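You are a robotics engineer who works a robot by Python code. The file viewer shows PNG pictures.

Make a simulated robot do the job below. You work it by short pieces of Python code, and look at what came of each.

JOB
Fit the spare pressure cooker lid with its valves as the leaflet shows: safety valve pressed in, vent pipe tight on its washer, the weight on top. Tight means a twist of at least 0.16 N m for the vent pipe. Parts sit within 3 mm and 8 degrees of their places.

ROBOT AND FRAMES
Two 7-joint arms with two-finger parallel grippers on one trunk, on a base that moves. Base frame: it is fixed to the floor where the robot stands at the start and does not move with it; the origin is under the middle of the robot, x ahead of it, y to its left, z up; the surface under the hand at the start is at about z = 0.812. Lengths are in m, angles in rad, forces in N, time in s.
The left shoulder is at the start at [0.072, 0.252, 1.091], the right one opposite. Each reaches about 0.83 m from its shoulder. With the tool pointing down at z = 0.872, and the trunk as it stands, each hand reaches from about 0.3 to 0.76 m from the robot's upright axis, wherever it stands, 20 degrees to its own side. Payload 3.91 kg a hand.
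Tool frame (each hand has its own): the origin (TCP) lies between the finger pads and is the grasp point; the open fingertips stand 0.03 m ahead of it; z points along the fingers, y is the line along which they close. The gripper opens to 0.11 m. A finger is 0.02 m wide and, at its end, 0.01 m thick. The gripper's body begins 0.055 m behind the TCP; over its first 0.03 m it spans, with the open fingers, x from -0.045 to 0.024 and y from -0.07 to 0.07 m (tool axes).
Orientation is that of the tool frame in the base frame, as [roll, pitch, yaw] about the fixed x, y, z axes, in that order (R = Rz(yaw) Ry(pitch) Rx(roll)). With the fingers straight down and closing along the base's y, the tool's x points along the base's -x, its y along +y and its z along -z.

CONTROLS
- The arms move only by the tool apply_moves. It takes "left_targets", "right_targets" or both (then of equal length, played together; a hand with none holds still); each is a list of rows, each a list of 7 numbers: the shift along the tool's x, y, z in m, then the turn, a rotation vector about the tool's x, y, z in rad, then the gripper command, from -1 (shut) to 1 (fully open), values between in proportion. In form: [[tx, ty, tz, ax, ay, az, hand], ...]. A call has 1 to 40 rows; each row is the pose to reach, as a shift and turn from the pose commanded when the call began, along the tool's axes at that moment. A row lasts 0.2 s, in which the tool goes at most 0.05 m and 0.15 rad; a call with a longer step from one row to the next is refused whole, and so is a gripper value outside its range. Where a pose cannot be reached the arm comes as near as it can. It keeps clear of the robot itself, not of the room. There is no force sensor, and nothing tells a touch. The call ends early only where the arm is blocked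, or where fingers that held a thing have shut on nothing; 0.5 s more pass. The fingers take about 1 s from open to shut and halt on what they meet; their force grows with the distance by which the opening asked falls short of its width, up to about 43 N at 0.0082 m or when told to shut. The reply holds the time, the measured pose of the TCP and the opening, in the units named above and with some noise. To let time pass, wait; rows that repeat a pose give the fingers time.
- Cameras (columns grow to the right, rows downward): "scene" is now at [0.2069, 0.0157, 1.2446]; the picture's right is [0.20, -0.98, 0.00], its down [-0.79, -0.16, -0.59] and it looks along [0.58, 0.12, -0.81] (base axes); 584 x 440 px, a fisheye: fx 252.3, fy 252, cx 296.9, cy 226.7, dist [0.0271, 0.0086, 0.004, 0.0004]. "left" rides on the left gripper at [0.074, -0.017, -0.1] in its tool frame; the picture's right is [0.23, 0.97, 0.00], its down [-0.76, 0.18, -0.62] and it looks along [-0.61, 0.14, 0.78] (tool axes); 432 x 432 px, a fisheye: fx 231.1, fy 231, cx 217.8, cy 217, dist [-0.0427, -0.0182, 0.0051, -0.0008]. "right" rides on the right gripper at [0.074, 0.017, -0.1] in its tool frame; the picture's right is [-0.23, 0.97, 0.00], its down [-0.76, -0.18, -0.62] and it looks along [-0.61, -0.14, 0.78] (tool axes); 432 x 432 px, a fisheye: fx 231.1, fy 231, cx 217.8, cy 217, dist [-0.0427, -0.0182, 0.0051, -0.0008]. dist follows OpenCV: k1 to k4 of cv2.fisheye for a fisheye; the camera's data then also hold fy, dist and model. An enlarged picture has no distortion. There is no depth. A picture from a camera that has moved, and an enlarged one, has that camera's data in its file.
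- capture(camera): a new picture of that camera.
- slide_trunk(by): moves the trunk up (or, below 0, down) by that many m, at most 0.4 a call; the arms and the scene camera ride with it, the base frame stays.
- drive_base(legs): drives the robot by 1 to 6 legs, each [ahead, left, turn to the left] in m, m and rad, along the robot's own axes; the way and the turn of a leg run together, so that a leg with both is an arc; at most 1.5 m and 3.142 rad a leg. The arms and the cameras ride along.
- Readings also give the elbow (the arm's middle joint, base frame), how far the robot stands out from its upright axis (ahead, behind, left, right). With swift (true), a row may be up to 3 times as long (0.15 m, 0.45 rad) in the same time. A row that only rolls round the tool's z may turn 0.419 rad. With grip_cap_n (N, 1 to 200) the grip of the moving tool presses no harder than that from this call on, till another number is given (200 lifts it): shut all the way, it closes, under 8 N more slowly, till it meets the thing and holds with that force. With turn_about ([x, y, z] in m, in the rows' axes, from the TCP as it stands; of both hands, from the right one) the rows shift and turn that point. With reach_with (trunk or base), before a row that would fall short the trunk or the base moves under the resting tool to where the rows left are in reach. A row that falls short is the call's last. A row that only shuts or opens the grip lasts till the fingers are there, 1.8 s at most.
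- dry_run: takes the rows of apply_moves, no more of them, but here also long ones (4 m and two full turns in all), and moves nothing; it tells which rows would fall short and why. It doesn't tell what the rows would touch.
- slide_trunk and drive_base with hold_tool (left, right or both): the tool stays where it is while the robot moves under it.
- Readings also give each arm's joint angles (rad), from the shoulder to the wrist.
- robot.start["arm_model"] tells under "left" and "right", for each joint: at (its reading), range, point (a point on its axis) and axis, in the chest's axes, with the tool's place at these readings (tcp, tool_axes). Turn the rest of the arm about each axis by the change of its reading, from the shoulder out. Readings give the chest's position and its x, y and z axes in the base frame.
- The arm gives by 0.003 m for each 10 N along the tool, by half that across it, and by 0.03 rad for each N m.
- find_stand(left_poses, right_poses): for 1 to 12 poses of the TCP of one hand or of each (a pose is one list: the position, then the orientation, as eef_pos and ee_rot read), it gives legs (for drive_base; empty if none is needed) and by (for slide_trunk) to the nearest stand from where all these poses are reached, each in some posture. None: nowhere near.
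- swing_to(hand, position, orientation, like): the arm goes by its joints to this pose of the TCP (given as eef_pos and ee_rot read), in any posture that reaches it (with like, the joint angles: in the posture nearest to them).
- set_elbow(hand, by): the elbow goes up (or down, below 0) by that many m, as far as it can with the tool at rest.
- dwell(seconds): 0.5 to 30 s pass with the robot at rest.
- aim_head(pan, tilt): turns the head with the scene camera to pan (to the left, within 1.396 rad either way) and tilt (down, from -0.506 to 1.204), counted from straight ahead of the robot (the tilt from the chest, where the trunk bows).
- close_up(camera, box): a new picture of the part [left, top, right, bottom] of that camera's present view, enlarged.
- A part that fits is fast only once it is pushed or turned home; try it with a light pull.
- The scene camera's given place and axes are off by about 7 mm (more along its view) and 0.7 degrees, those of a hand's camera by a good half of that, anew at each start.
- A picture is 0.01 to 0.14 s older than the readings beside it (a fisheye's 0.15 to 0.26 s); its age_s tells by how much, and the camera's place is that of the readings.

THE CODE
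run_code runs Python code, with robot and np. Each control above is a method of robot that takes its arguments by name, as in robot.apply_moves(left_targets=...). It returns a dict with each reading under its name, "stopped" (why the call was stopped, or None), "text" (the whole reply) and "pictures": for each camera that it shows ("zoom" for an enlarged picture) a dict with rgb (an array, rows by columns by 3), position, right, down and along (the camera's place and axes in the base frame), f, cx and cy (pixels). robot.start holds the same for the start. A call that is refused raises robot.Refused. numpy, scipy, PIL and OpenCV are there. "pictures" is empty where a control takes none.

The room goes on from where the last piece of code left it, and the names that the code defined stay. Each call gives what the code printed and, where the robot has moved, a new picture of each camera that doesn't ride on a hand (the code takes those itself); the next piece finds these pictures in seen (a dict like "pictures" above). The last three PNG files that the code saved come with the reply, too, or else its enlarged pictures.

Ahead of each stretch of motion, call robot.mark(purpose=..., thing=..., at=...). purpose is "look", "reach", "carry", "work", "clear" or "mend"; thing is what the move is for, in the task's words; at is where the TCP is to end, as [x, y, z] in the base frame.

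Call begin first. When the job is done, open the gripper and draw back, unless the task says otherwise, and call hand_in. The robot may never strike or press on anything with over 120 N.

Request:
begin()

```text
The code runs in /workdir/runs/start0.
time: 0.0
left_eef_pos: [0.4377, 0.4091, 1.1542]
left_ee_rot: [3.141, -0.002, 3.141]
left_opening: 0.1101
left_joint angles: [0.209, 2.161, 0.665, 1.681, 2.164, -1.751, 0.456]
left_elbow: [0.1562, 0.5185, 1.2744]
right_eef_pos: [0.4977, -0.0188, 1.1489]
right_ee_rot: [-3.141, 0.001, -3.141]
right_opening: 0.1101
right_joint angles: [2.412, 0.148, -1.232, 1.309, -1.349, 2.011, -1.878]
right_elbow: [0.3847, -0.272, 1.2016]
trunk travel left (down, up): [-0.355, 0.16]
robot x, y, heading: [0.0026, -0.0005, -0.006]
stands out: [0.544, 0.305, 0.597, 0.348]
chest position: [0.0543, 0.0004, 1.1012]
chest axes: [[0.8623, 0.0, -0.5064], [0.0, 1.0, 0.0], [0.5064, 0.0, 0.8623]]
head pan, tilt: [0.202, 0.941]
at 0 s; pictures: scene
```

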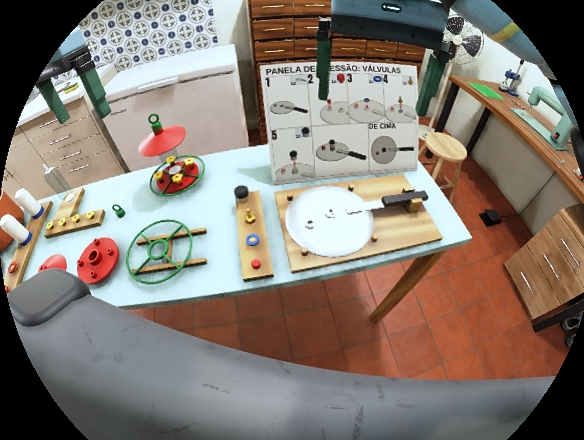

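```python
from PIL import Image
import pprint
def save(p,name):
    Image.fromarray(p['rgb']).save(name)
print(robot.start.keys())
pprint.pprint(robot.start['arm_model'])
r=robot.close_up(camera='scene',box=[255,55,425,190]); z1=r['pictures']['zoom']; print({k:v for k,v in z1.items() if k!='rgb'}, z1['rgb'].shape); save(z1,'a.png')
r=robot.close_up(camera='scene',box=[270,165,450,285]); z2=r['pictures']['zoom']; save(z2,'b.png')
r=robot.close_up(camera='scene',box=[205,180,305,285]); z3=r['pictures']['zoom']; save(z3,'c.png')
print(r['text'])
```

```text
dict_keys(['stopped', 'text', 'time', 'left_eef_pos', 'left_ee_rot', 'left_opening', 'left_joint angles', 'left_elbow', 'right_eef_pos', 'right_ee_rot', 'right_opening', 'right_joint angles', 'right_elbow', 'trunk travel left (down, up)', 'robot x, y, heading', 'stands out', 'chest position', 'chest axes', 'head pan, tilt', 'pictures', 'arm_model'])
{'left': {'at': [0.20961, 2.16002, 0.66584, 1.68145, 2.16438, -1.75074, 0.4564],
          'axis': [[0.0, -1.0, 0.0],
                   [0.9781, 0.0, 0.2081],
                   [0.1156, -0.8314, -0.5435],
                   [0.7402, 0.437, -0.511],
                   [-0.671, 0.4329, -0.6019],
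                   [-0.3794, -0.898, -0.2229],
                   [-0.5067, 0.0, 0.8621]],
          'point': [[0.02, 0.182, 0.0],
                    [0.02, 0.252, 0.0],
                    [0.0085, 0.335, 0.0543],
                    [0.0014, 0.5184, 0.2009],
                    [0.0661, 0.4995, 0.2784],
                    [0.2063, 0.4091, 0.4042],
                    [0.2341, 0.4091, 0.3567]],
          'range': [[-1.15192, 2.96706],
                    [-0.40143, 2.56563],
                    [-2.56563, 2.56563],
                    [0.03491, 2.51327],
                    [-2.86234, 2.86234],
                    [-2.00713, 2.00713],
                    [-3.00197, 3.00197]],
          'slides': [False, False, False, False, False, False, False],
          'tcp': [0.3026, 0.4091, 0.2404],
          'tool_axes': [[-0.8621, -0.0007, -0.5067],
                        [-0.0006, 1.0, -0.0004],
                        [0.5067, 0.0, -0.8621]]},
 'right': {'at': [2.41292,
                  0.14888,
                  -1.23185,
                  1.30935,
                  -1.34949,
                  2.00992,
                  -1.8785],
           'axis': [[0.0, -1.0, 0.0],
                    [0.746, 0.0, -0.6659],
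                    [0.6586, -0.1483, 0.7378],
                    [-0.7364, -0.3289, 0.5913],
                    [0.0205, 0.8627, 0.5054],
                    [-0.8214, 0.3027, -0.4834],
                    [0.5072, -0.0001, -0.8618]],
           'point': [[0.02, -0.182, 0.0],
                     [0.02, -0.252, 0.0],
                     [0.0858, -0.2668, 0.0737],
                     [0.2345, -0.2734, 0.2553],
                     [0.2568, -0.2001, 0.3238],
                     [0.2611, -0.0199, 0.4294],
                     [0.289, -0.0199, 0.382]],
           'range': [[-1.15192, 2.96706],
                     [-0.40143, 2.56563],
                     [-2.56563, 2.56563],
                     [0.03491, 2.51327],
                     [-2.86234, 2.86234],
                     [-2.00713, 2.00713],
                     [-3.00197, 3.00197]],
           'slides': [False, False, False, False, False, False, False],
           'tcp': [0.3575, -0.0199, 0.2657],
           'tool_axes': [[-0.8618, -0.0001, -0.5072],
                         [-0.0001, 1.0, -0.0001],
                         [0.5072, -0.0001, -0.8618]]}}
{'position': array([0.2069, 0.0157, 1.2446]), 'right': array([ 0.2012, -0.9795,  0.    ]), 'down': array([-0.791 , -0.1625, -0.5898]), 'along': array([ 0.5777,  0.1187, -0.8076]), 'f': 687.9, 'cx': 134.6, 'cy': 644.0, 'age_s': 0.173} (584, 584, 3)
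5.25 times; it has an f, cx and cy of its own
at 0 s; pictures: a.png, b.png, c.png
```

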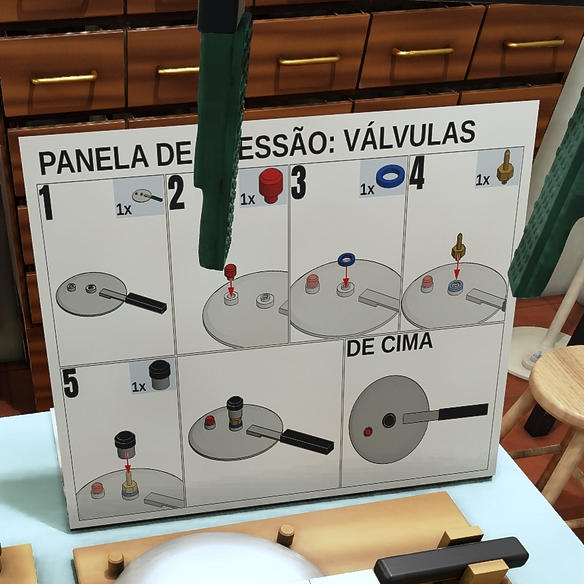

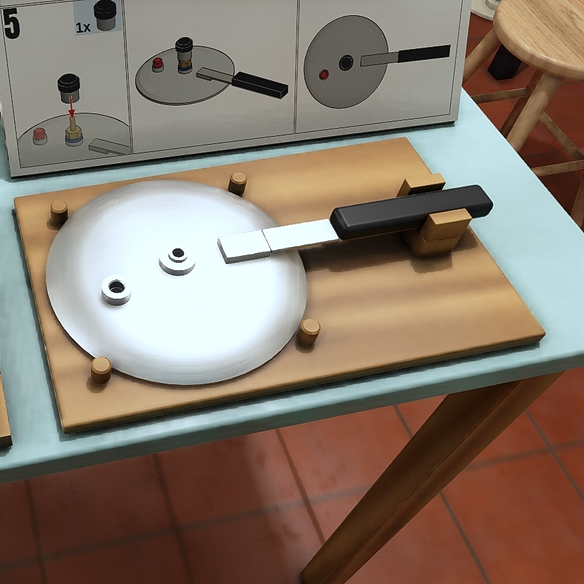

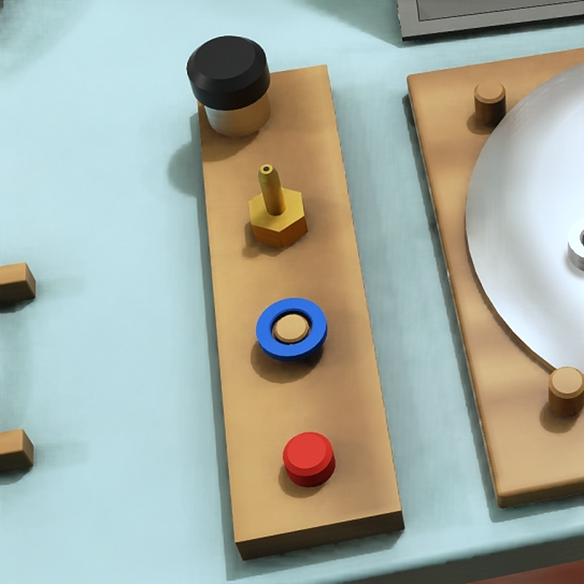

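```python
def cu(cam,box,name=None):
    r=robot.close_up(camera=cam,box=box); z=r['pictures']['zoom']
    if name: save(z,name)
    return z
za=cu('scene',[305,68,365,128],'a.png')
zb=cu('scene',[360,68,420,128],'b.png')
zc=cu('scene',[268,120,368,185],'c.png')
```

```text
at 0 s; pictures: a.png, b.png, c.png
```

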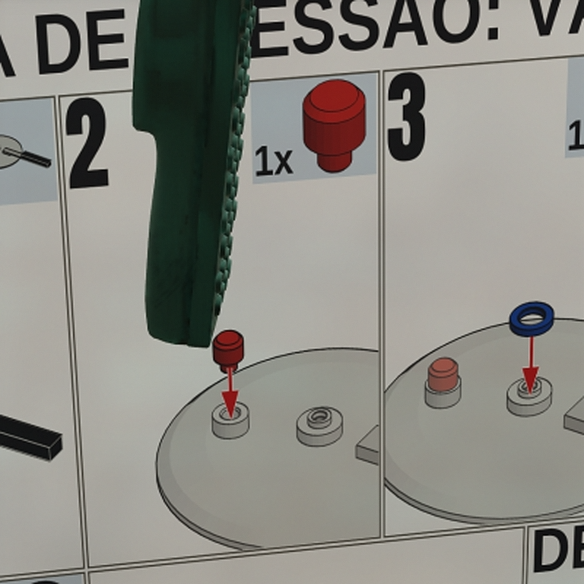

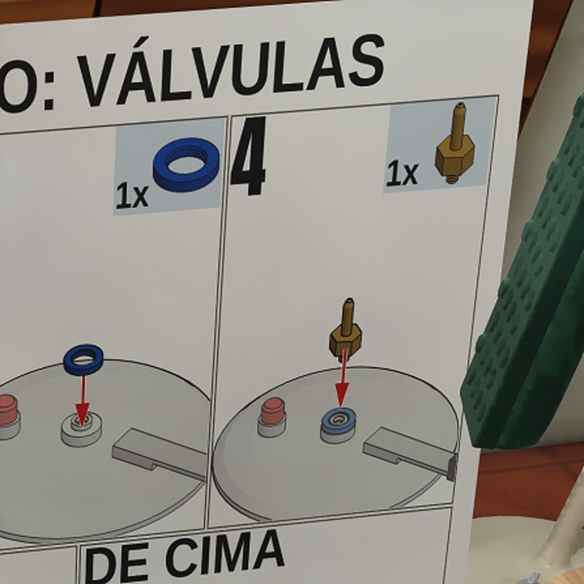

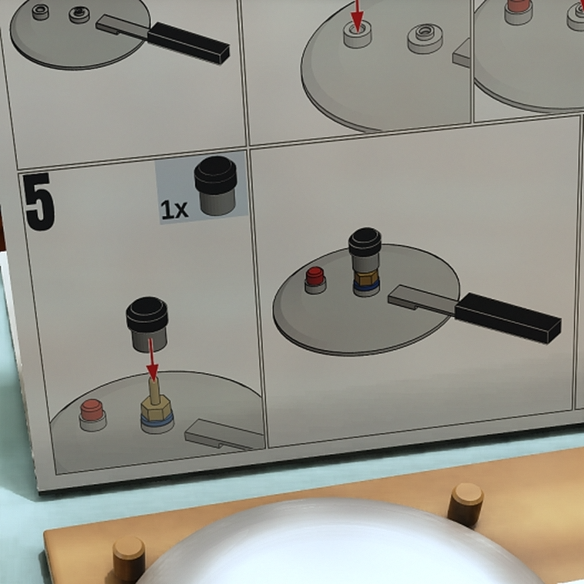

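```python
pl=robot.capture(camera='left')['pictures']['left']; save(pl,'a.png')
pr=robot.capture(camera='right')['pictures']['right']; save(pr,'b.png')
zl=cu('scene',[295,195,345,240],'c.png')
for p in (pl,pr,zl): print({k:v for k,v in p.items() if k!='rgb'})
```

```text
{'position': array([0.3632, 0.3921, 1.2554]), 'right': array([-0.228 ,  0.9737, -0.    ]), 'down': array([0.7601, 0.1781, 0.625 ]), 'along': array([ 0.6085,  0.1424, -0.7807]), 'f': 231.1, 'cx': 217.8, 'cy': 217.0, 'fy': 231.0, 'dist': array([-0.0427, -0.0182,  0.0051, -0.0008]), 'model': 'fisheye', 'age_s': 0.197}
{'position': array([ 0.4243, -0.0032,  1.2492]), 'right': array([2.275e-01, 9.738e-01, 9.000e-04]), 'down': array([ 0.7603, -0.1782,  0.6246]), 'along': array([ 0.6084, -0.1414, -0.781 ]), 'f': 231.1, 'cx': 217.8, 'cy': 217.0, 'fy': 231.0, 'dist': array([-0.0427, -0.0182,  0.0051, -0.0008]), 'model': 'fisheye', 'age_s': 0.217}
{'position': array([0.2069, 0.0157, 1.2446]), 'right': array([ 0.2012, -0.9795,  0.    ]), 'down': array([-0.791 , -0.1625, -0.5898]), 'along': array([ 0.5777,  0.1187, -0.8076]), 'f': 2178.6, 'cx': 89.0, 'cy': 372.5, 'age_s': 0.173}
at 0 s; pictures: a.png, b.png, c.png
```

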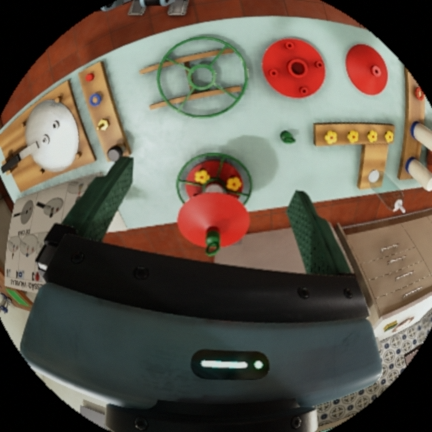

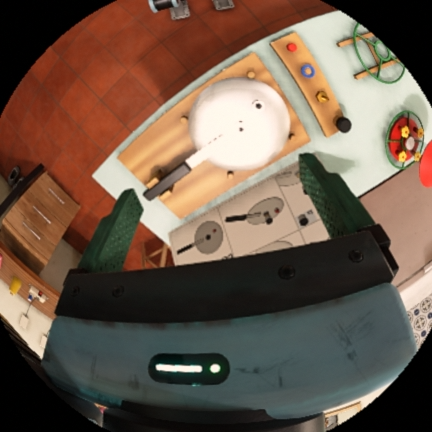

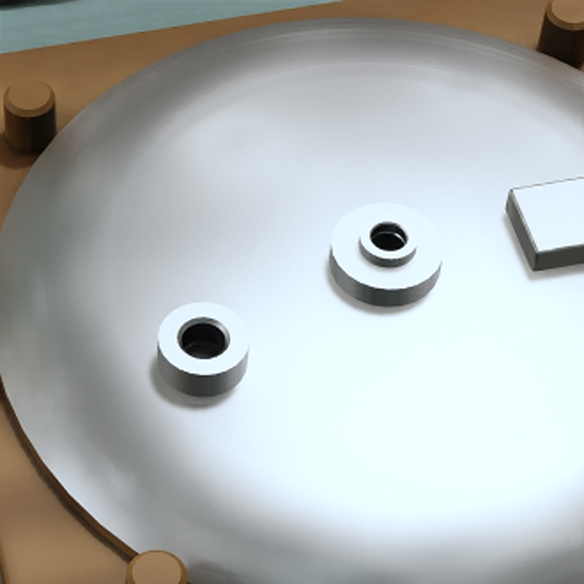

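```python
zr1=cu('right',[260,30,365,135],'a.png')
zr2=cu('right',[215,85,285,155],'b.png')
zl1=cu('left',[35,62,135,162],'c.png')
for p in (zr1,zr2,zl1): print({k:v for k,v in p.items() if k!='rgb'},p['rgb'].shape)
```

```text
{'position': array([ 0.4243, -0.0032,  1.2492]), 'right': array([2.275e-01, 9.738e-01, 9.000e-04]), 'down': array([ 0.7603, -0.1782,  0.6246]), 'along': array([ 0.6084, -0.1414, -0.781 ]), 'f': 357.6, 'cx': -42.1, 'cy': 567.0, 'age_s': 0.217} (432, 432, 3)
{'position': array([ 0.4243, -0.0032,  1.2492]), 'right': array([2.275e-01, 9.738e-01, 9.000e-04]), 'down': array([ 0.7603, -0.1782,  0.6246]), 'along': array([ 0.6084, -0.1414, -0.781 ]), 'f': 1055.6, 'cx': 39.1, 'cy': 722.9, 'age_s': 0.217} (432, 432, 3)
{'position': array([0.3632, 0.3921, 1.2554]), 'right': array([-0.228 ,  0.9737, -0.    ]), 'down': array([0.7601, 0.1781, 0.625 ]), 'along': array([ 0.6085,  0.1424, -0.7807]), 'f': 228.8, 'cx': 490.5, 'cy': 490.5, 'age_s': 0.197} (432, 432, 3)
at 0 s; pictures: a.png, b.png, c.png
```

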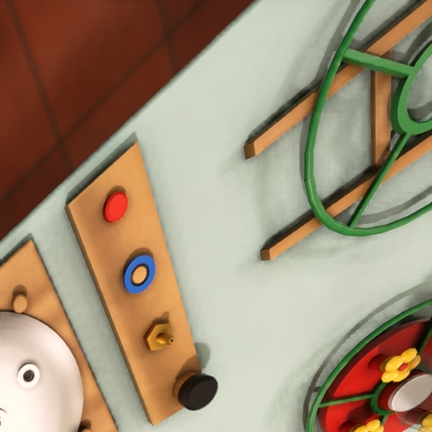

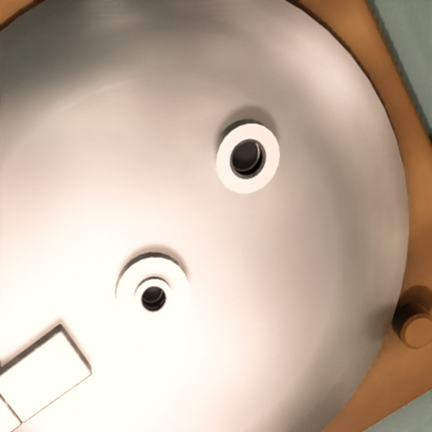

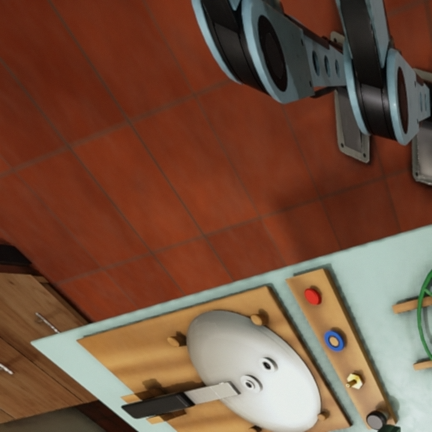

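```python
import cv2
from scipy.spatial.transform import Rotation as Rot
np.set_printoptions(precision=4,suppress=True,linewidth=150)
def ray(p,u,v):
    if p.get('model')=='fisheye':
        K=np.array([[p['f'],0,p['cx']],[0,p['fy'],p['cy']],[0,0,1.]])
        x,y=cv2.fisheye.undistortPoints(np.array([[[u,v]]],float),K,np.array(p['dist'],float))[0,0]
    else:
        x=(u-p['cx'])/p['f']; y=(v-p['cy'])/p['f']
    d=x*np.array(p['right'])+y*np.array(p['down'])+np.array(p['along'])
    return np.array(p['position'],float), d/np.linalg.norm(d)
def proj(p,X):
    d=np.asarray(X,float)-p['position']
    x,y,z=d@p['right'],d@p['down'],d@p['along']
    if p.get('model')=='fisheye':
        r=np.hypot(x,y); th=np.arctan2(r,z); k=p['dist']
        td=th*(1+k[0]*th**2+k[1]*th**4+k[2]*th**6+k[3]*th**8)
        return np.stack([p['cx']+p['f']*td*x/r,p['cy']+p['fy']*td*y/r],-1)
    return np.stack([p['cx']+p['f']*x/z,p['cy']+p['f']*y/z],-1)
def tri(obs):
    A=np.zeros((3,3));b=np.zeros(3);rs=[]
    for p,u,v in obs:
        o,d=ray(p,u,v);M=np.eye(3)-np.outer(d,d);A+=M;b+=M@o;rs.append((o,M))
    X=np.linalg.solve(A,b)
    return X,np.array([np.linalg.norm(M@(X-o)) for o,M in rs])
def onz(p,u,v,z):
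    o,d=ray(p,u,v);return o+d*(z-o[2])/d[2]
F={'red':[(z3,309,454),(zr1,116,207),(zl1,311,297)],
'washer':[(z3,291,327),(zr1,140,274),(zl1,333,341)],
'pipetip':[(z3,266.5,169),(zr1,171,341)],
'weight':[(z3,227,60),(zr1,200,393),(zl1,375,421)],
'sock':[(zl,204,338),(zr2,247.5,159),(zl1,267,365)],
'boss':[(zl,388.5,236),(zr2,153.5,298),(zl1,249,384)]}
for k,o in F.items():
    print(k,*tri(o), tri(o[:2])[0])
```

```text
red [0.4089 0.1372 0.8234] [0.0013 0.002  0.002 ] [0.4073 0.1362 0.8262]
washer [0.4586 0.1594 0.8255] [0.0017 0.0018 0.0018] [0.4573 0.159  0.8266]
pipetip [0.5143 0.1841 0.8467] [0.0015 0.0015] [0.5143 0.1841 0.8467]
weight [0.5714 0.2211 0.8434] [0.002  0.0018 0.0009] [0.5705 0.2207 0.844 ]
sock [0.5176 0.0515 0.8327] [0.0005 0.0009 0.0014] [0.5166 0.0514 0.8331]
boss [0.5566 0.0119 0.8339] [0.0009 0.001  0.0013] [0.556  0.0119 0.8337]
at 0 s; pictures: none, as the robot has not moved
```

```python
print({k:v for k,v in z3.items() if k!='rgb'})
s_red=cu('scene',[236,229,276,279],'a.png')
s_pipe=cu('scene',[226,182,266,227],'b.png')
r_all=cu('right',[280,35,325,85],'c.png')
for p in (s_red,s_pipe,r_all): print({k:v for k,v in p.items() if k in('f','cx','cy')},p['rgb'].shape)
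for k,o in {'tray near-left':[(z3,237,543),(zr1,136,142),(zl1,326,268)],'tray near-right':[(z3,402,510),(zr1,66,207),(zl1,286,280)],'tray far-right':[(z3,327,65),(zr1,153,425)],
 'board nearleft':[(z3,501,492),(zr1,32,239),(zl1,269,286)]}.items(): print(k,*tri(o))
```

```text
{'position': array([0.2069, 0.0157, 1.2446]), 'right': array([ 0.2012, -0.9795,  0.    ]), 'down': array([-0.791 , -0.1625, -0.5898]), 'along': array([ 0.5777,  0.1187, -0.8076]), 'f': 1324.0, 'cx': 526.1, 'cy': 258.6, 'age_s': 0.173}
{'f': 2178.6, 'cx': 653.4, 'cy': 48.1} (584, 584, 3)
{'f': 2178.6, 'cx': 742.6, 'cy': 490.4} (584, 584, 3)
{'f': 769.0, 'cx': -188.7, 'cy': 955.4} (432, 432, 3)
tray near-left [0.3739 0.1561 0.8101] [0.0029 0.0022 0.0015]
tray near-right [0.3987 0.1002 0.8123] [0.0003 0.0018 0.0015]
tray far-right [0.6083 0.1924 0.8087] [0.0015 0.0015]
board nearleft [0.413  0.0694 0.8075] [0.0026 0.0024 0.0016]
at 0 s; pictures: a.png, b.png, c.png
```

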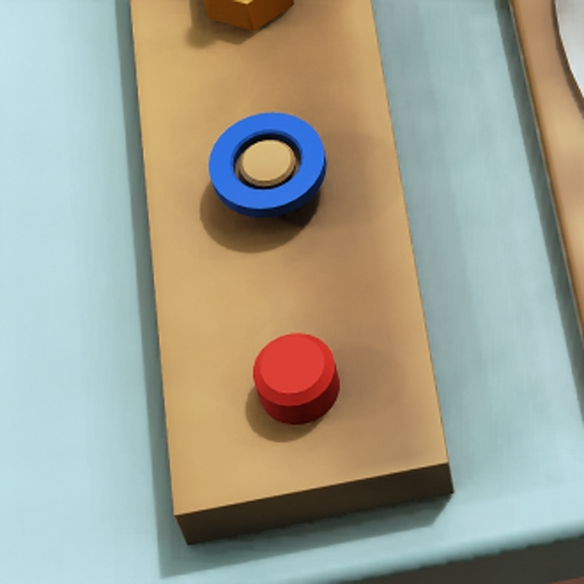

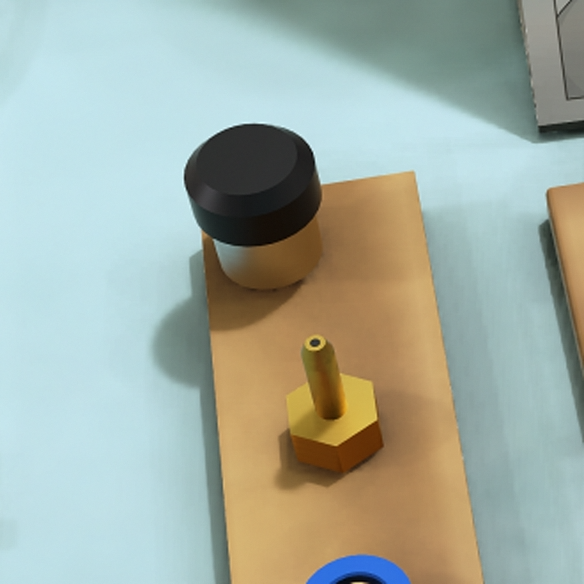

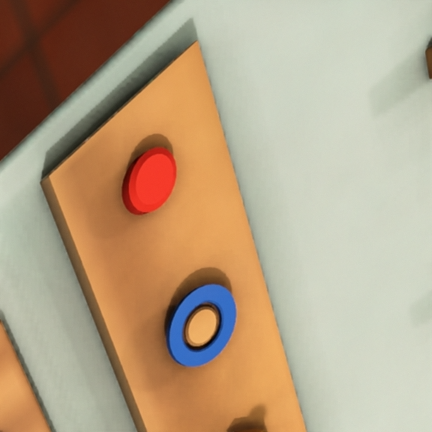

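```python
for i in range(4):
    r=robot.capture(camera='left'); p=r['pictures']['left']; print(r['text'][:300], list(r.keys()), p['position'],p['along'],p['right'])
print('table',[onz(s_red,188,545,z) for z in (0.795,0.8)], onz(s_red,174,515,0.811))
print('leaflet bottom', onz(z2,12,180,0.797), onz(z2,455,125,0.797))
print('hex top corners'); 
H=np.array([onz(s_pipe,u,v,0.825) for u,v in [(287,396),(291,434),(338,447),(378,420),(372,382)]]); print(H, np.degrees(np.arctan2(*(np.diff(H,axis=0)[:,1::-1].T))), np.linalg.norm(np.diff(H,axis=0),axis=1))
print('bracket',tri([(zl,511,189),(zr2,91,374)]),tri([(zl,537,253),(zr2,60,329)]))
print('leaflet top', ray(z1,20,138), ray(z1,540,100))
```

```text
taken ['stopped', 'text', 'taken', 'pictures'] [0.3632 0.3921 1.2554] [ 0.6085  0.1424 -0.7807] [-0.228   0.9737 -0.    ]
taken ['stopped', 'text', 'taken', 'pictures'] [0.3632 0.3921 1.2554] [ 0.6085  0.1424 -0.7807] [-0.228   0.9737 -0.    ]
taken ['stopped', 'text', 'taken', 'pictures'] [0.3632 0.3921 1.2554] [ 0.6085  0.1424 -0.7807] [-0.228   0.9737 -0.    ]
taken ['stopped', 'text', 'taken', 'pictures'] [0.3632 0.3921 1.2554] [ 0.6085  0.1424 -0.7807] [-0.228   0.9737 -0.    ]
table [array([0.376 , 0.1545, 0.795 ]), array([0.3741, 0.153 , 0.8   ])] [0.3758 0.1547 0.811 ]
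leaflet bottom [0.6397 0.1639 0.797 ] [ 0.792 -0.221  0.797]
hex top corners
[[0.5127 0.1931 0.825 ]
 [0.5016 0.1883 0.825 ]
 [0.5001 0.1759 0.825 ]
 [0.51   0.1689 0.825 ]
 [0.5211 0.1739 0.825 ]] [-156.7693  -96.9035  -35.3135   24.192 ] [0.0121 0.0125 0.0121 0.0122]
bracket (array([ 0.5808, -0.0168,  0.8297]), array([0.0011, 0.0011])) (array([ 0.5601, -0.0249,  0.8312]), array([0.0012, 0.0012]))
leaflet top (array([0.2069, 0.0157, 1.2446]), array([ 0.899 ,  0.3205, -0.2984])) (array([0.2069, 0.0157, 1.2446]), array([ 0.9412, -0.235 , -0.2429]))
at 0 s; pictures: none, as the robot has not moved
```

```python
a_=np.arctan2(0.228,0.9737); t_=np.arctan2(0.625,0.7807)
def mountR(s):
    right=np.array([s*np.sin(a_),np.cos(a_),0]); along=np.array([-np.sin(t_)*np.cos(a_),s*np.sin(t_)*np.sin(a_),np.cos(t_)])
    return np.stack([right,np.cross(along,right),along],1)
MR={'left':mountR(1),'right':mountR(-1)}
MT={'left':np.array([0.074,-0.0173,-0.1]),'right':np.array([0.074,0.0173,-0.1])}
print(MR['left'].T)
def pose_from_pic(p,h):
    Rc=np.stack([p['right'],p['down'],p['along']],1)
    R=Rot.from_matrix(Rc@MR[h].T).as_matrix()
    return np.array(p['position'])-R@MT[h],R
def cam_pose(h):
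    return pose_from_pic(robot.capture(camera=h)['pictures'][h],h)
def Rdown(yaw=0.):   # yaw: turn to the left from the start orientation
    return Rot.from_euler('xyz',[np.pi,0,np.pi+yaw]).as_matrix()
cmd={}
for h in ('left','right'):
    P,R=cam_pose(h); print(h,P,Rot.from_matrix(Rdown().T@R).as_rotvec())
    cmd[h]=[P,Rdown(),0.11]
def g_of(o): return float(np.clip(o/0.055-1,-1,1))
def rows_from(h,poses):
    P0,R0,_=cmd[h]
    return [list(map(float,R0.T@(P-P0)))+list(map(float,Rot.from_matrix(R0.T@R).as_rotvec()))+[g_of(o)] for P,R,o in poses]
def ease(n):
    t=np.arange(1,n+1)/n
    return 0.5-0.5*np.cos(np.pi*t)
def path(h,P,R=None,o=None,via=(),n=None,v=0.04,w=0.13):
    P0,R0,o0=cmd[h]; P=np.array(P,float)
    R=R0 if R is None else R; o=o0 if o is None else o
    from scipy.special import comb
    C=np.array([P0,*via,P],float); m=len(C)-1; tt=np.linspace(0,1,400)
    B=sum(comb(m,i)*(tt**i*(1-tt)**(m-i))[:,None]*C[i] for i in range(m+1))
    L=np.r_[0,np.cumsum(np.linalg.norm(np.diff(B,axis=0),axis=1))]
    rv=Rot.from_matrix(R0.T@R).as_rotvec()
    if n is None: n=int(max(2,np.ceil(1.571*max(L[-1]/v,np.linalg.norm(rv)/w))))
    out=[]
    for s in ease(n):
        X=np.array([np.interp(s*L[-1],L,B[:,k]) for k in range(3)]) if L[-1]>1e-9 else P
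        out.append((X,R0@Rot.from_rotvec(rv*s).as_matrix(),o0+(o-o0)*s))
    return out
last=None
def show(r,hs=('left',)):
    print('t',r['time'],'stopped',r['stopped'])
    for h in hs:
        P,R=cam_pose(h)
        print(h,'cmd',cmd[h][0],'cam-derived',P,'err mm',(P-cmd[h][0])*1e3,'roterr',Rot.from_matrix(cmd[h][1].T@R).as_rotvec(),'read',r[h+'_eef_pos'],'open',r[h+'_opening'],'\n q',r[h+'_joint angles'],'elbow',r[h+'_elbow'])
def run(left=None,right=None,**kw):
    global last
    a={}
    if left: a['left_targets']=rows_from('left',left)
    if right: a['right_targets']=rows_from('right',right)
    r=robot.apply_moves(**a,**kw); last=r
    if left: cmd['left']=list(left[-1])
    if right: cmd['right']=list(right[-1])
    if r['stopped']: print('STOPPED',r['text'])
    show(r,[h for h,x in (('left',left),('right',right)) if x])
    return r
YAW=0.412
RL=Rdown(YAW)
Rpark=Rot.from_euler('z',np.radians(63)).as_matrix()@Rot.from_euler('y',-np.radians(35)).as_matrix()@Rdown()
print(Rpark)
Ppark=np.array([0.46,-0.18,0.955])
print(robot.dry_run(right_targets=rows_from('right',path('right',Ppark,Rpark)))['text'])
tour=[(np.array(p),RL,0.045) for p in [(0.408,0.137,0.9),(0.408,0.137,0.843),(0.408,0.137,0.9),(0.517,0.051,0.9),(0.517,0.051,0.865),(0.556,0.012,0.9),(0.556,0.012,0.865),(0.571,0.221,0.9),(0.571,0.221,0.85)]]
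r=robot.dry_run(left_targets=rows_from('left',tour)); print(r['text'], r.keys())
```

```text
[[ 0.228   0.9737  0.    ]
 [-0.7601  0.178  -0.625 ]
 [-0.6085  0.1425  0.7807]]
left [0.4372 0.4094 1.1554] [ 0.0001  0.     -0.    ]
right [ 0.4983 -0.0204  1.1492] [-0.001   0.0002 -0.0005]
[[-0.3719 -0.891   0.2604]
 [-0.7299  0.454   0.5111]
 [-0.5736  0.     -0.8192]]
right hand would fall short: row 15, 16 (row 15: joint 7 at its end (1 is at the shoulder); short by 0.008 m and 0.052 rad; another posture of the arm reaches the last pose; with reach_with the robot looks for a place from which the rows are in reach)
left hand would fall short: row 4, 5, 6, 7, 8 (row 4: joint 2 at its end (1 is at the shoulder); short by 0.093 m and 0.0 rad; another posture of the arm reaches the last pose; with reach_with the robot looks for a place from which the rows are in reach) dict_keys(['stopped', 'text', 'left hand would fall short', 'pictures'])
at 0 s; pictures: scene
```

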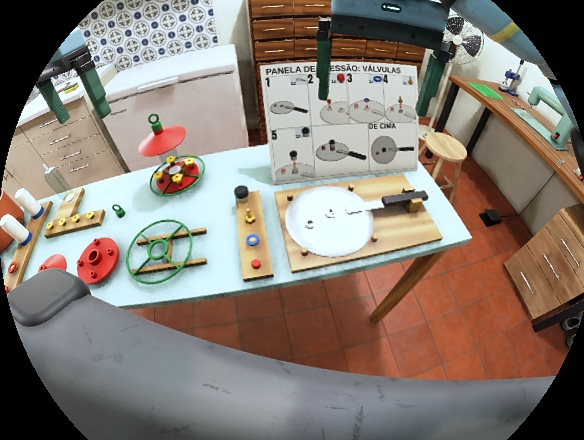

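```python
from scipy.optimize import least_squares
AM=robot.start['arm_model']
def chest(r=None):
    r=r or robot.start
    return np.array(r['chest position']),Rot.from_matrix(np.array(r['chest axes']).T).as_matrix()
def fk(h,q,ch=None):
    m=AM[h]; R=np.eye(3); t=np.zeros(3); pts=[]
    for i in range(7):
        a=np.array(m['axis'][i]);a/=np.linalg.norm(a);p=np.array(m['point'][i])
        pts.append(R@p+t)
        Ri=Rot.from_rotvec(a*(q[i]-m['at'][i])).as_matrix()
        t=t+R@(p-Ri@p); R=R@Ri
    cp,cR=ch or chest()
    return cp+cR@(R@np.array(m['tcp'])+t), cR@R@Rot.from_matrix(np.array(m['tool_axes']).T).as_matrix(), np.array([cp+cR@p for p in pts])
for h in ('left','right'):
    P,R,pts=fk(h,robot.start[h+'_joint angles']); print(P,R,pts,sep='\n')
def ik(h,P,R,q0,wm=0.003,ch=None):
    rg=np.array(AM[h]['range']); mid=rg.mean(1); hw=(rg[:,1]-rg[:,0])/2
    def f(q):
        p,r,_=fk(h,q,ch); return np.r_[p-P,0.3*Rot.from_matrix(R.T@r).as_rotvec(),wm*((q-mid)/hw)[:6]**3]
    s=least_squares(f,np.clip(q0,rg[:,0]+1e-3,rg[:,1]-1e-3),bounds=(rg[:,0],rg[:,1]),max_nfev=60)
    return s.x,np.linalg.norm(s.fun[:6])
rng=np.random.default_rng(0)
for h in ('left','right'):
    rg=np.array(AM[h]['range']); sols=[]
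    for i in range(20):
        q,e=ik(h,np.array([0.556,0.012,0.868]),RL,rng.uniform(rg[:,0],rg[:,1]))
        if e<2e-3 and not any(np.abs(q-s).max()<0.4 for s in sols):
            sols.append(q); print(h,q,round(e,4),'elbow',fk(h,q)[2][3])
```

```text
[0.4371 0.4096 1.155 ]
[[-1.     -0.0009 -0.0008]
 [-0.0009  1.      0.0013]
 [ 0.0008  0.0013 -1.    ]]
[[0.0715 0.1824 1.0911]
 [0.0715 0.2524 1.0911]
 [0.0892 0.3353 1.1438]
 [0.1574 0.5186 1.2739]
 [0.2525 0.4997 1.3078]
 [0.4372 0.4094 1.345 ]
 [0.4371 0.4095 1.29  ]]
[ 0.4969 -0.0193  1.1488]
[[-1.     -0.0003 -0.0009]
 [-0.0003  1.     -0.0013]
 [ 0.0009 -0.0013 -1.    ]]
[[ 0.0715 -0.1816  1.0911]
 [ 0.0715 -0.2516  1.0911]
 [ 0.1656 -0.2663  1.1212]
 [ 0.3859 -0.2727  1.2023]
 [ 0.4398 -0.1994  1.25  ]
 [ 0.497  -0.0191  1.3388]
 [ 0.497  -0.0192  1.2838]]
left [ 2.0823  0.1713 -1.6449  1.3244  1.5712 -1.4911  1.5658] 0.0 elbow [0.4045 0.2797 1.0825]
left [ 2.1261  0.1673 -1.7112  1.3251 -1.514   1.4444 -1.577 ] 0.0 elbow [0.4047 0.2786 1.0951]
right [ 2.1217  0.1001 -1.7076  1.2613 -1.5106  1.4485 -2.3974] 0.0 elbow [ 0.4057 -0.2553  1.0937]
right [ 2.0779  0.1045 -1.6395  1.261   1.5697 -1.4959  0.7454] 0.0 elbow [ 0.4055 -0.2566  1.0811]
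at 0 s; pictures: none, as the robot has not moved
```

```python
qL0=np.array(robot.start['left_joint angles']); qR0=np.array(robot.start['right_joint angles'])
qg=np.array([2.08,0.17,-1.64,1.32,1.57,-1.49,1.57])
for P in [(0.408,0.137,0.95),(0.408,0.137,0.843),(0.517,0.051,0.865),(0.458,0.159,0.85),(0.514,0.184,0.843),(0.571,0.221,0.85),(0.556,0.012,0.94)]:
    q,e=ik('left',np.array(P),RL,qg); print(P,q,round(e,4),fk('left',q)[2][3])
qh,_=ik('left',np.array((0.408,0.137,0.95)),RL,qg)
for s in np.linspace(0,1,11):
    p,R,pts=fk('left',qL0+(qh-qL0)*s); print(round(s,1),p,R[:,2],'elbow',pts[3],'wrist',pts[5])
def park(yaw,haz,tilt):
    ax=np.array([np.sin(np.radians(haz)),-np.cos(np.radians(haz)),0])
    return Rot.from_rotvec(ax*np.radians(tilt)).as_matrix()@Rdown(np.radians(yaw))
for yaw,haz,tilt,P in [(45,55,45,(0.47,-0.18,0.965)),(35,55,45,(0.47,-0.18,0.965)),(50,50,45,(0.47,-0.18,0.965))]:
    R=park(yaw,haz,tilt); P=np.array(P)
    c=P+R@MT['right']; Rc=R@MR['right']; p=dict(pr); p.update(position=c,right=Rc[:,0],down=Rc[:,1],along=Rc[:,2])
    print(yaw,haz,tilt,'cam',c,proj(p,np.array([[0.556,0.012,0.834],[0.517,0.051,0.833],[0.408,0.137,0.82],P+R@[0,0.055,0.03],P+R@[0,-0.055,0.03]])).round().tolist(),ik('right',P,R,qR0))
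    print(robot.dry_run(right_targets=rows_from('right',path('right',P,R)))['text'])
```

```text
(0.408, 0.137, 0.95) [ 2.2779  0.682  -1.6064  2.1458  1.7266 -1.5601  1.8726] 0.0 [0.3447 0.4389 1.1387]
(0.408, 0.137, 0.843) [ 2.043   0.676  -1.6968  2.1407  1.4439 -1.459   1.8868] 0.0 [0.3491 0.4374 1.0711]
(0.517, 0.051, 0.865) [ 2.0933  0.3333 -1.6667  1.5955  1.5604 -1.4723  1.6751] 0.0 [0.3958 0.3331 1.0855]
(0.458, 0.159, 0.85) [ 2.0492  0.7001 -1.6661  1.9841  1.4818 -1.4689  1.7026] 0.0 [0.3448 0.444  1.0739]
(0.514, 0.184, 0.843) [ 2.0235  0.6887 -1.6402  1.7731  1.4873 -1.4665  1.5029] 0.0 [0.3465 0.4408 1.0675]
(0.571, 0.221, 0.85) [ 2.0275  0.6678 -1.6124  1.5326  1.5158 -1.4812  1.2805] 0.0 [0.3506 0.435  1.0692]
(0.556, 0.012, 0.94) [ 2.2222  0.1712 -1.6322  1.3222  1.696  -1.5608  1.5587] 0.0 [0.4024 0.2796 1.1294]
0.0 [0.4371 0.4096 1.155 ] [-0.0008  0.0013 -1.    ] elbow [0.1574 0.5186 1.2739] wrist [0.4372 0.4094 1.345 ]
0.1 [0.4111 0.4625 1.1288] [ 0.0263 -0.0679 -0.9973] elbow [0.1162 0.5477 1.2409] wrist [0.4061 0.4753 1.3183]
0.2 [0.3934 0.4885 1.0879] [ 0.0416 -0.1622 -0.9859] elbow [0.0914 0.5691 1.1959] wrist [0.3855 0.5193 1.2752]
0.3 [0.3892 0.4859 1.0413] [ 0.0428 -0.265  -0.9633] elbow [0.0861 0.5817 1.1459] wrist [0.3811 0.5362 1.2244]
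0.4 [0.3978 0.4564 0.9995] [ 0.0257 -0.3573 -0.9336] elbow [0.1008 0.5852 1.0985] wrist [0.393  0.5242 1.1769]
0.5 [0.4134 0.4054 0.9698] [-0.0102 -0.4207 -0.9071] elbow [0.1329 0.5795 1.061 ] wrist [0.4154 0.4852 1.1422]
0.6 [0.4279 0.341  0.9546] [-0.0568 -0.4401 -0.8961] elbow [0.1776 0.565  1.0391] wrist [0.4387 0.4245 1.1249]
0.7 [0.4346 0.2728 0.9508] [-0.0981 -0.4064 -0.9084] elbow [0.2282 0.5425 1.0365] wrist [0.4532 0.35   1.1234]
0.8 [0.431  0.2108 0.9521] [-0.1128 -0.3174 -0.9415] elbow [0.2773 0.5131 1.0539] wrist [0.4524 0.271  1.1311]
0.9 [0.4199 0.1634 0.9527] [-0.0828 -0.1782 -0.9805] elbow [0.318  0.4781 1.0893] wrist [0.4356 0.1972 1.139 ]
1.0 [0.408 0.137 0.95 ] [-0. -0. -1.] elbow [0.3447 0.4389 1.1387] wrist [0.408  0.1369 1.14  ]
45 55 45 cam [ 0.3766 -0.2613  0.9863] [[255.0, 135.0], [288.0, 126.0], [353.0, 103.0], [300.0, 169.0], [142.0, 200.0]] (array([ 1.7098,  1.1443, -1.0928,  2.2755, -1.7257,  0.9844, -2.8155]), np.float64(3.446901250048497e-05))
every row is in reach
35 55 45 cam [ 0.3696 -0.2509  0.9907] [[259.0, 128.0], [290.0, 115.0], [351.0, 82.0], [300.0, 169.0], [142.0, 200.0]] (array([ 1.71  ,  1.1444, -1.0931,  2.2755, -1.7257,  0.9843, -2.6409]), np.float64(3.4472272574851475e-05))
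every row is in reach
50 50 45 cam [ 0.3777 -0.2631  0.9834] [[262.0, 137.0], [295.0, 133.0], [363.0, 119.0], [300.0, 169.0], [142.0, 200.0]] (array([ 1.7148,  1.1412, -1.1009,  2.3115, -1.8251,  1.0035, -2.8421]), np.float64(4.114806508994374e-05))
every row is in reach
at 0 s; pictures: scene
```

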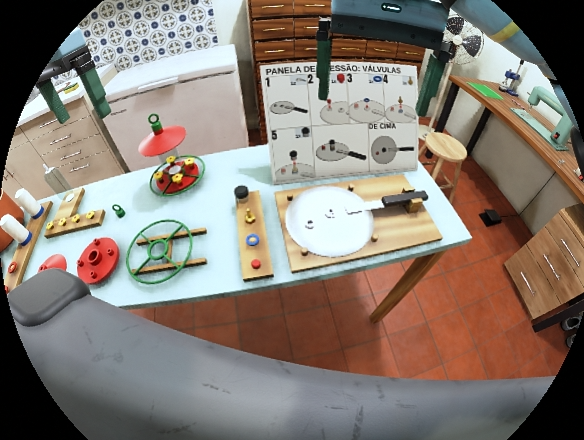

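```python
sc0=robot.start['pictures']['scene']
print('feeder top',tri([(sc0,154,119),(pl,213,243)]),'base',onz(sc0,177,177,0.82))
Rpark=park(45,55,45); Ppark=np.array([0.47,-0.18,0.965])
robot.mark(purpose='clear',thing='room over the lid',at=Ppark.tolist())
run(right=path('right',Ppark,Rpark))
Ph=np.array([0.408,0.137,0.94])
qh,_=ik('left',Ph,RL,qg)
robot.mark(purpose='reach',thing='safety valve',at=[0.408,0.137,0.843])
r=robot.swing_to(hand='left',position=Ph.tolist(),orientation=Rot.from_matrix(RL).as_euler('xyz').tolist(),like=qh.tolist())
cmd['left']=[Ph,RL,0.11]; last=r
print(r['text']); show(r,('left','right'))
def cap(cam,name=None):
    p=robot.capture(camera=cam)['pictures'][cam]
    if name: save(p,name)
    return p
L1=cap('left','a.png'); R1=cap('right','b.png')
```

```text
feeder top (array([0.6276, 0.4452, 0.9889]), array([0.0015, 0.0015])) base [0.6081 0.4274 0.82  ]
t 3.2 stopped None
right cmd [ 0.47  -0.18   0.965] cam-derived [ 0.4701 -0.1792  0.9662] err mm [0.107  0.825  1.1757] roterr [-0.0008 -0.0012  0.0034] read [0.4685, -0.1791, 0.9663] open 0.1101 
 q [1.892, 1.173, -1.309, 2.283, -1.714, 0.897, -2.784] elbow [0.2258, -0.5465, 1.07]
time: 8.3
left_eef_pos: [0.4081, 0.1363, 0.9393]
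left_ee_rot: [-3.139, -0.003, -2.731]
left_opening: 0.1101
left_joint angles: [2.274, 0.686, -1.62, 2.154, 1.716, -1.546, 1.874]
left_elbow: [0.3437, 0.4379, 1.1325]
right_eef_pos: [0.4687, -0.179, 0.9663]
right_ee_rot: [2.965, 0.771, -2.433]
right_opening: 0.1101
right_joint angles: [1.927, 1.175, -1.326, 2.285, -1.703, 0.897, -2.779]
right_elbow: [0.2252, -0.548, 1.0649]
trunk travel left (down, up): [-0.355, 0.16]
robot x, y, heading: [0.0026, -0.0005, -0.006]
stands out: [0.535, 0.306, 0.503, 0.616]
chest position: [0.0551, 0.0, 1.098]
chest axes: [[0.8607, 0.0, -0.5091], [0.0, 1.0, 0.0], [0.5091, 0.0, 0.8607]]
head pan, tilt: [0.202, 0.941]
t 8.3 stopped None
left cmd [0.408 0.137 0.94 ] cam-derived [0.4068 0.1368 0.9404] err mm [-1.1942 -0.2384  0.3719] roterr [-0.0003  0.0045  0.0011] read [0.4081, 0.1363, 0.9393] open 0.1101 
 q [2.274, 0.686, -1.62, 2.154, 1.716, -1.546, 1.874] elbow [0.3437, 0.4379, 1.1325]
right cmd [ 0.47  -0.18   0.965] cam-derived [ 0.4704 -0.1791  0.9663] err mm [0.4049 0.8873 1.2818] roterr [ 0.0005 -0.0006  0.004 ] read [0.4687, -0.179, 0.9663] open 0.1101 
 q [1.927, 1.175, -1.326, 2.285, -1.703, 0.897, -2.779] elbow [0.2252, -0.548, 1.0649]
at 8 s; pictures: scene, a.png, b.png
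```

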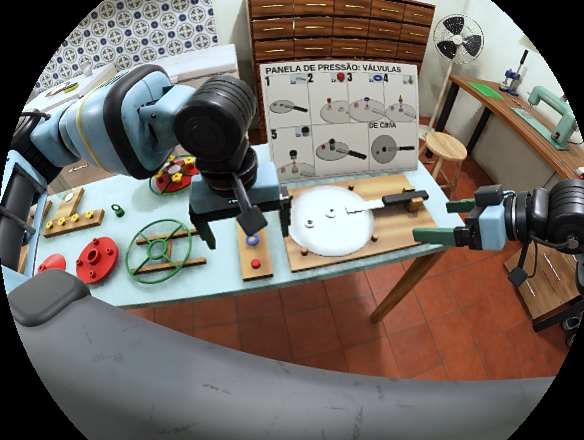

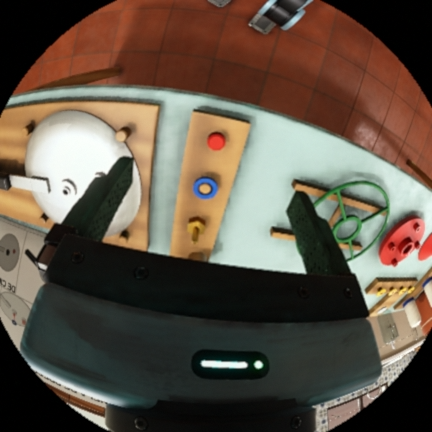

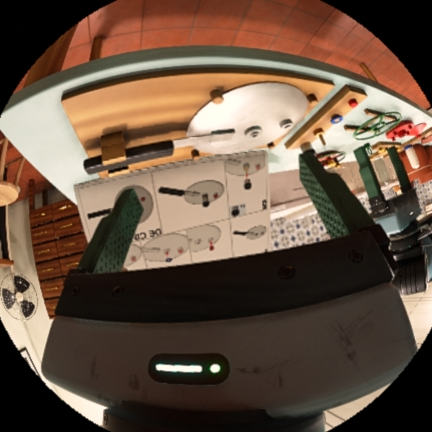

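```python
def zoom_at(cam,X,half=22,name=None,up=2):
    p=cap(cam); u,v=proj(p,np.array(X,float)); W=p['rgb'].shape[1]; Hh=p['rgb'].shape[0]
    box=[max(0,u-half),max(0,v-half),min(W,u+half),min(Hh,v+half)]
    z=cu(cam,[int(round(b)) for b in box]); z['cam']=cam
    if name: saveup(z,name,up)
    return z
def saveup(z,name,up=2):
    im=Image.fromarray(z['rgb']); im.resize((im.width*up,im.height*up),Image.BICUBIC).save(name)
def montage(zs,name,S=584):
    im=Image.new('RGB',(S*len(zs),S))
    for i,z in enumerate(zs): im.paste(Image.fromarray(z['rgb'] if isinstance(z,dict) else z).resize((S,S),Image.BICUBIC),(i*S,0))
    im.save(name)
L1red=zoom_at('left',(0.408,0.137,0.82),34,'a.png')
L1wp=zoom_at('left',(0.485,0.172,0.83),38,'b.png')
R1s=zoom_at('right',(0.535,0.032,0.83),30,'c.png')
for p in (L1red,L1wp,R1s): print({k:v for k,v in p.items() if k in('f','cx','cy','position')})
```

```text
{'position': array([0.3463, 0.0915, 1.0407]), 'f': 1252.5, 'cx': 220.7, 'cy': 668.3}
{'position': array([0.3463, 0.0915, 1.0407]), 'f': 1270.1, 'cx': 312.3, 'cy': 244.9}
{'position': array([ 0.3768, -0.2601,  0.9876]), 'f': 1227.1, 'cx': -117.1, 'cy': 760.7}
at 8 s; pictures: a.png, b.png, c.png
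```

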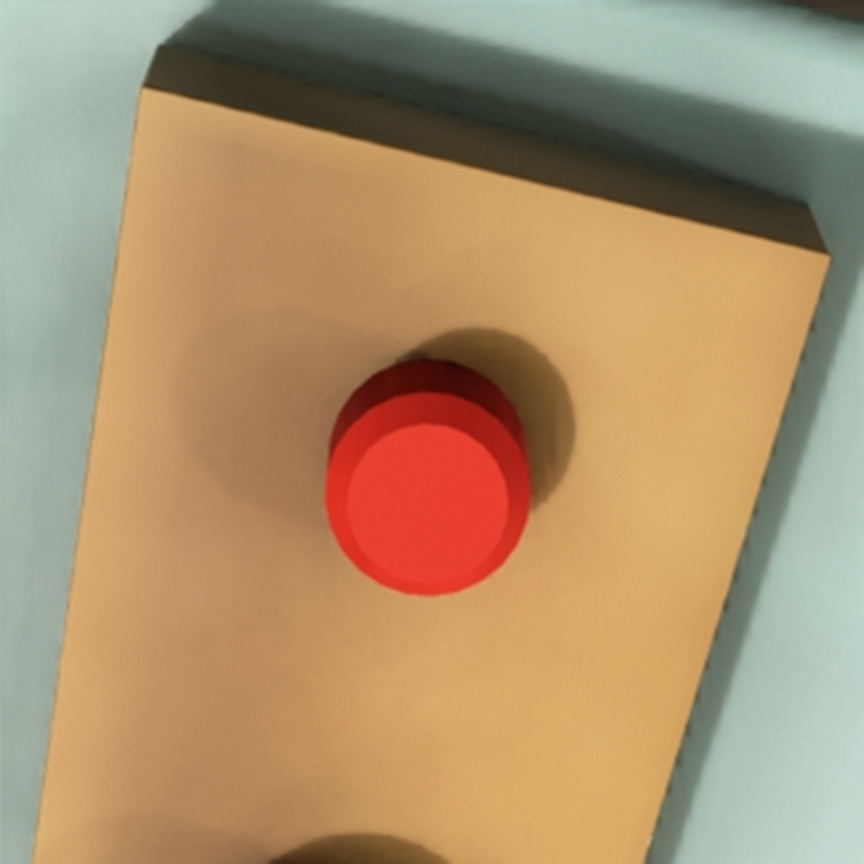

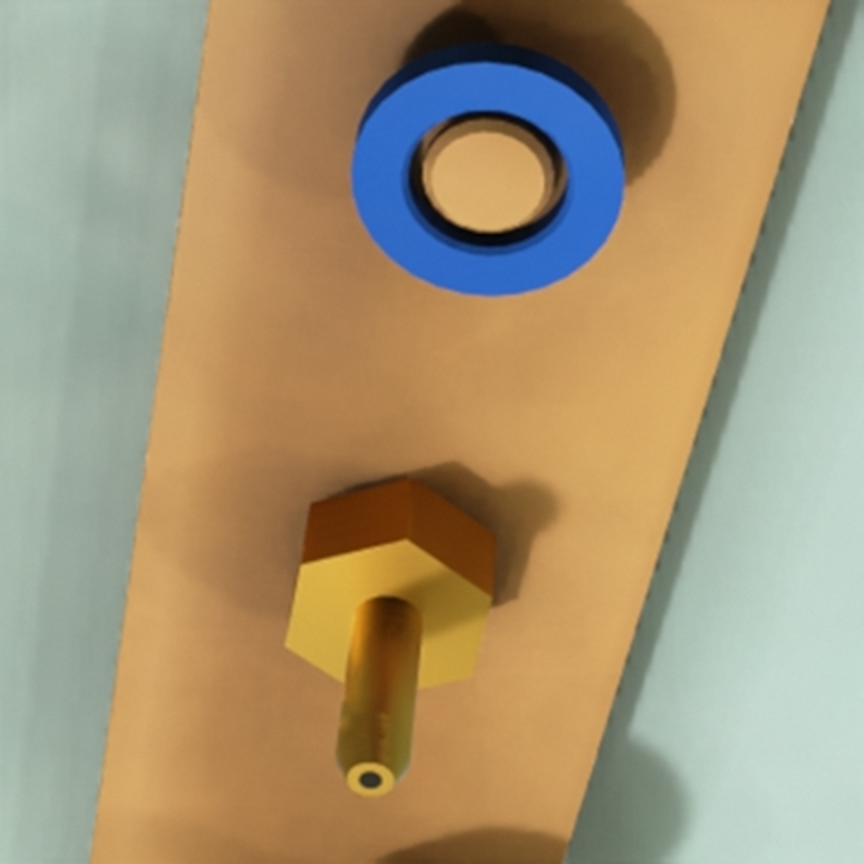

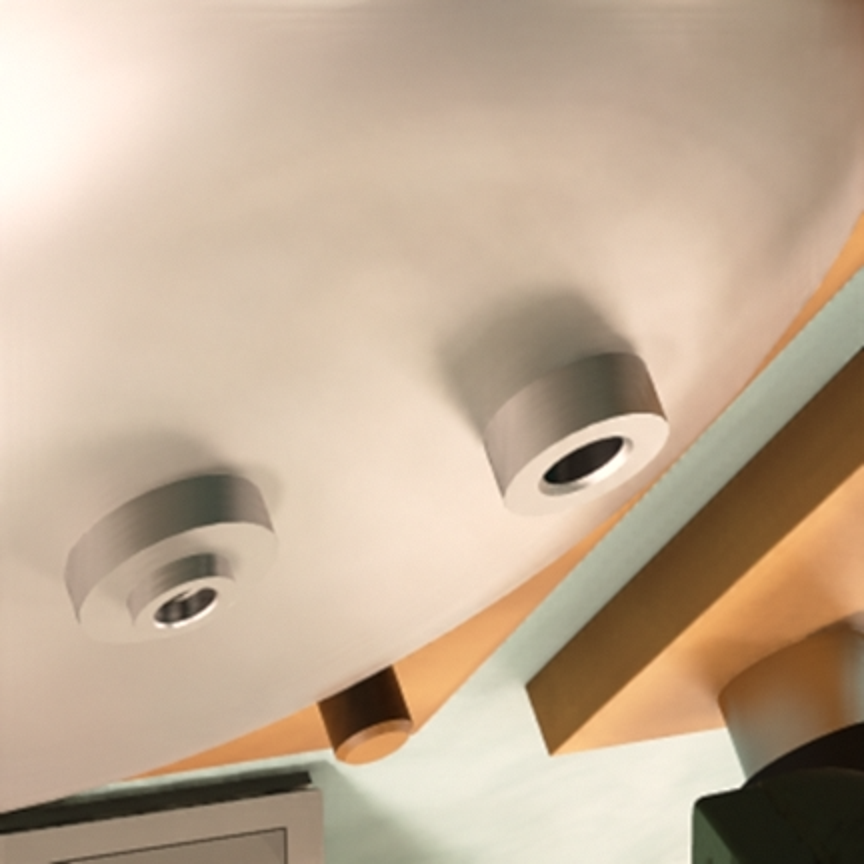

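```python
PL1,RL1=cam_pose('left')
R1t=zoom_at('right',(0.46,0.16,0.83),36,'a.png')
S1f=zoom_at('scene',PL1+RL1@[0,0,0.025],50,'b.png',up=1)
L1f1=zoom_at('left',PL1+RL1@[0,0.055,0.025],25)
L1f2=zoom_at('left',PL1+RL1@[0,-0.055,0.025],25)
montage([L1f2,L1f1],'c.png',432)
for z,s in ((L1f2,-1),(L1f1,1)):
    print(proj(z,np.array([PL1+RL1@[x,s*y,0.03] for x,y in ((0.01,0.055),(-0.01,0.055),(0.01,0.065))])))
```

```text
[[246.3966 100.4485]
 [247.0573 299.8389]
 [125.9277  74.7311]]
[[236.415  104.5406]
 [146.7292 270.6762]
 [333.9601 125.3643]]
at 8 s; pictures: a.png, b.png, c.png
```

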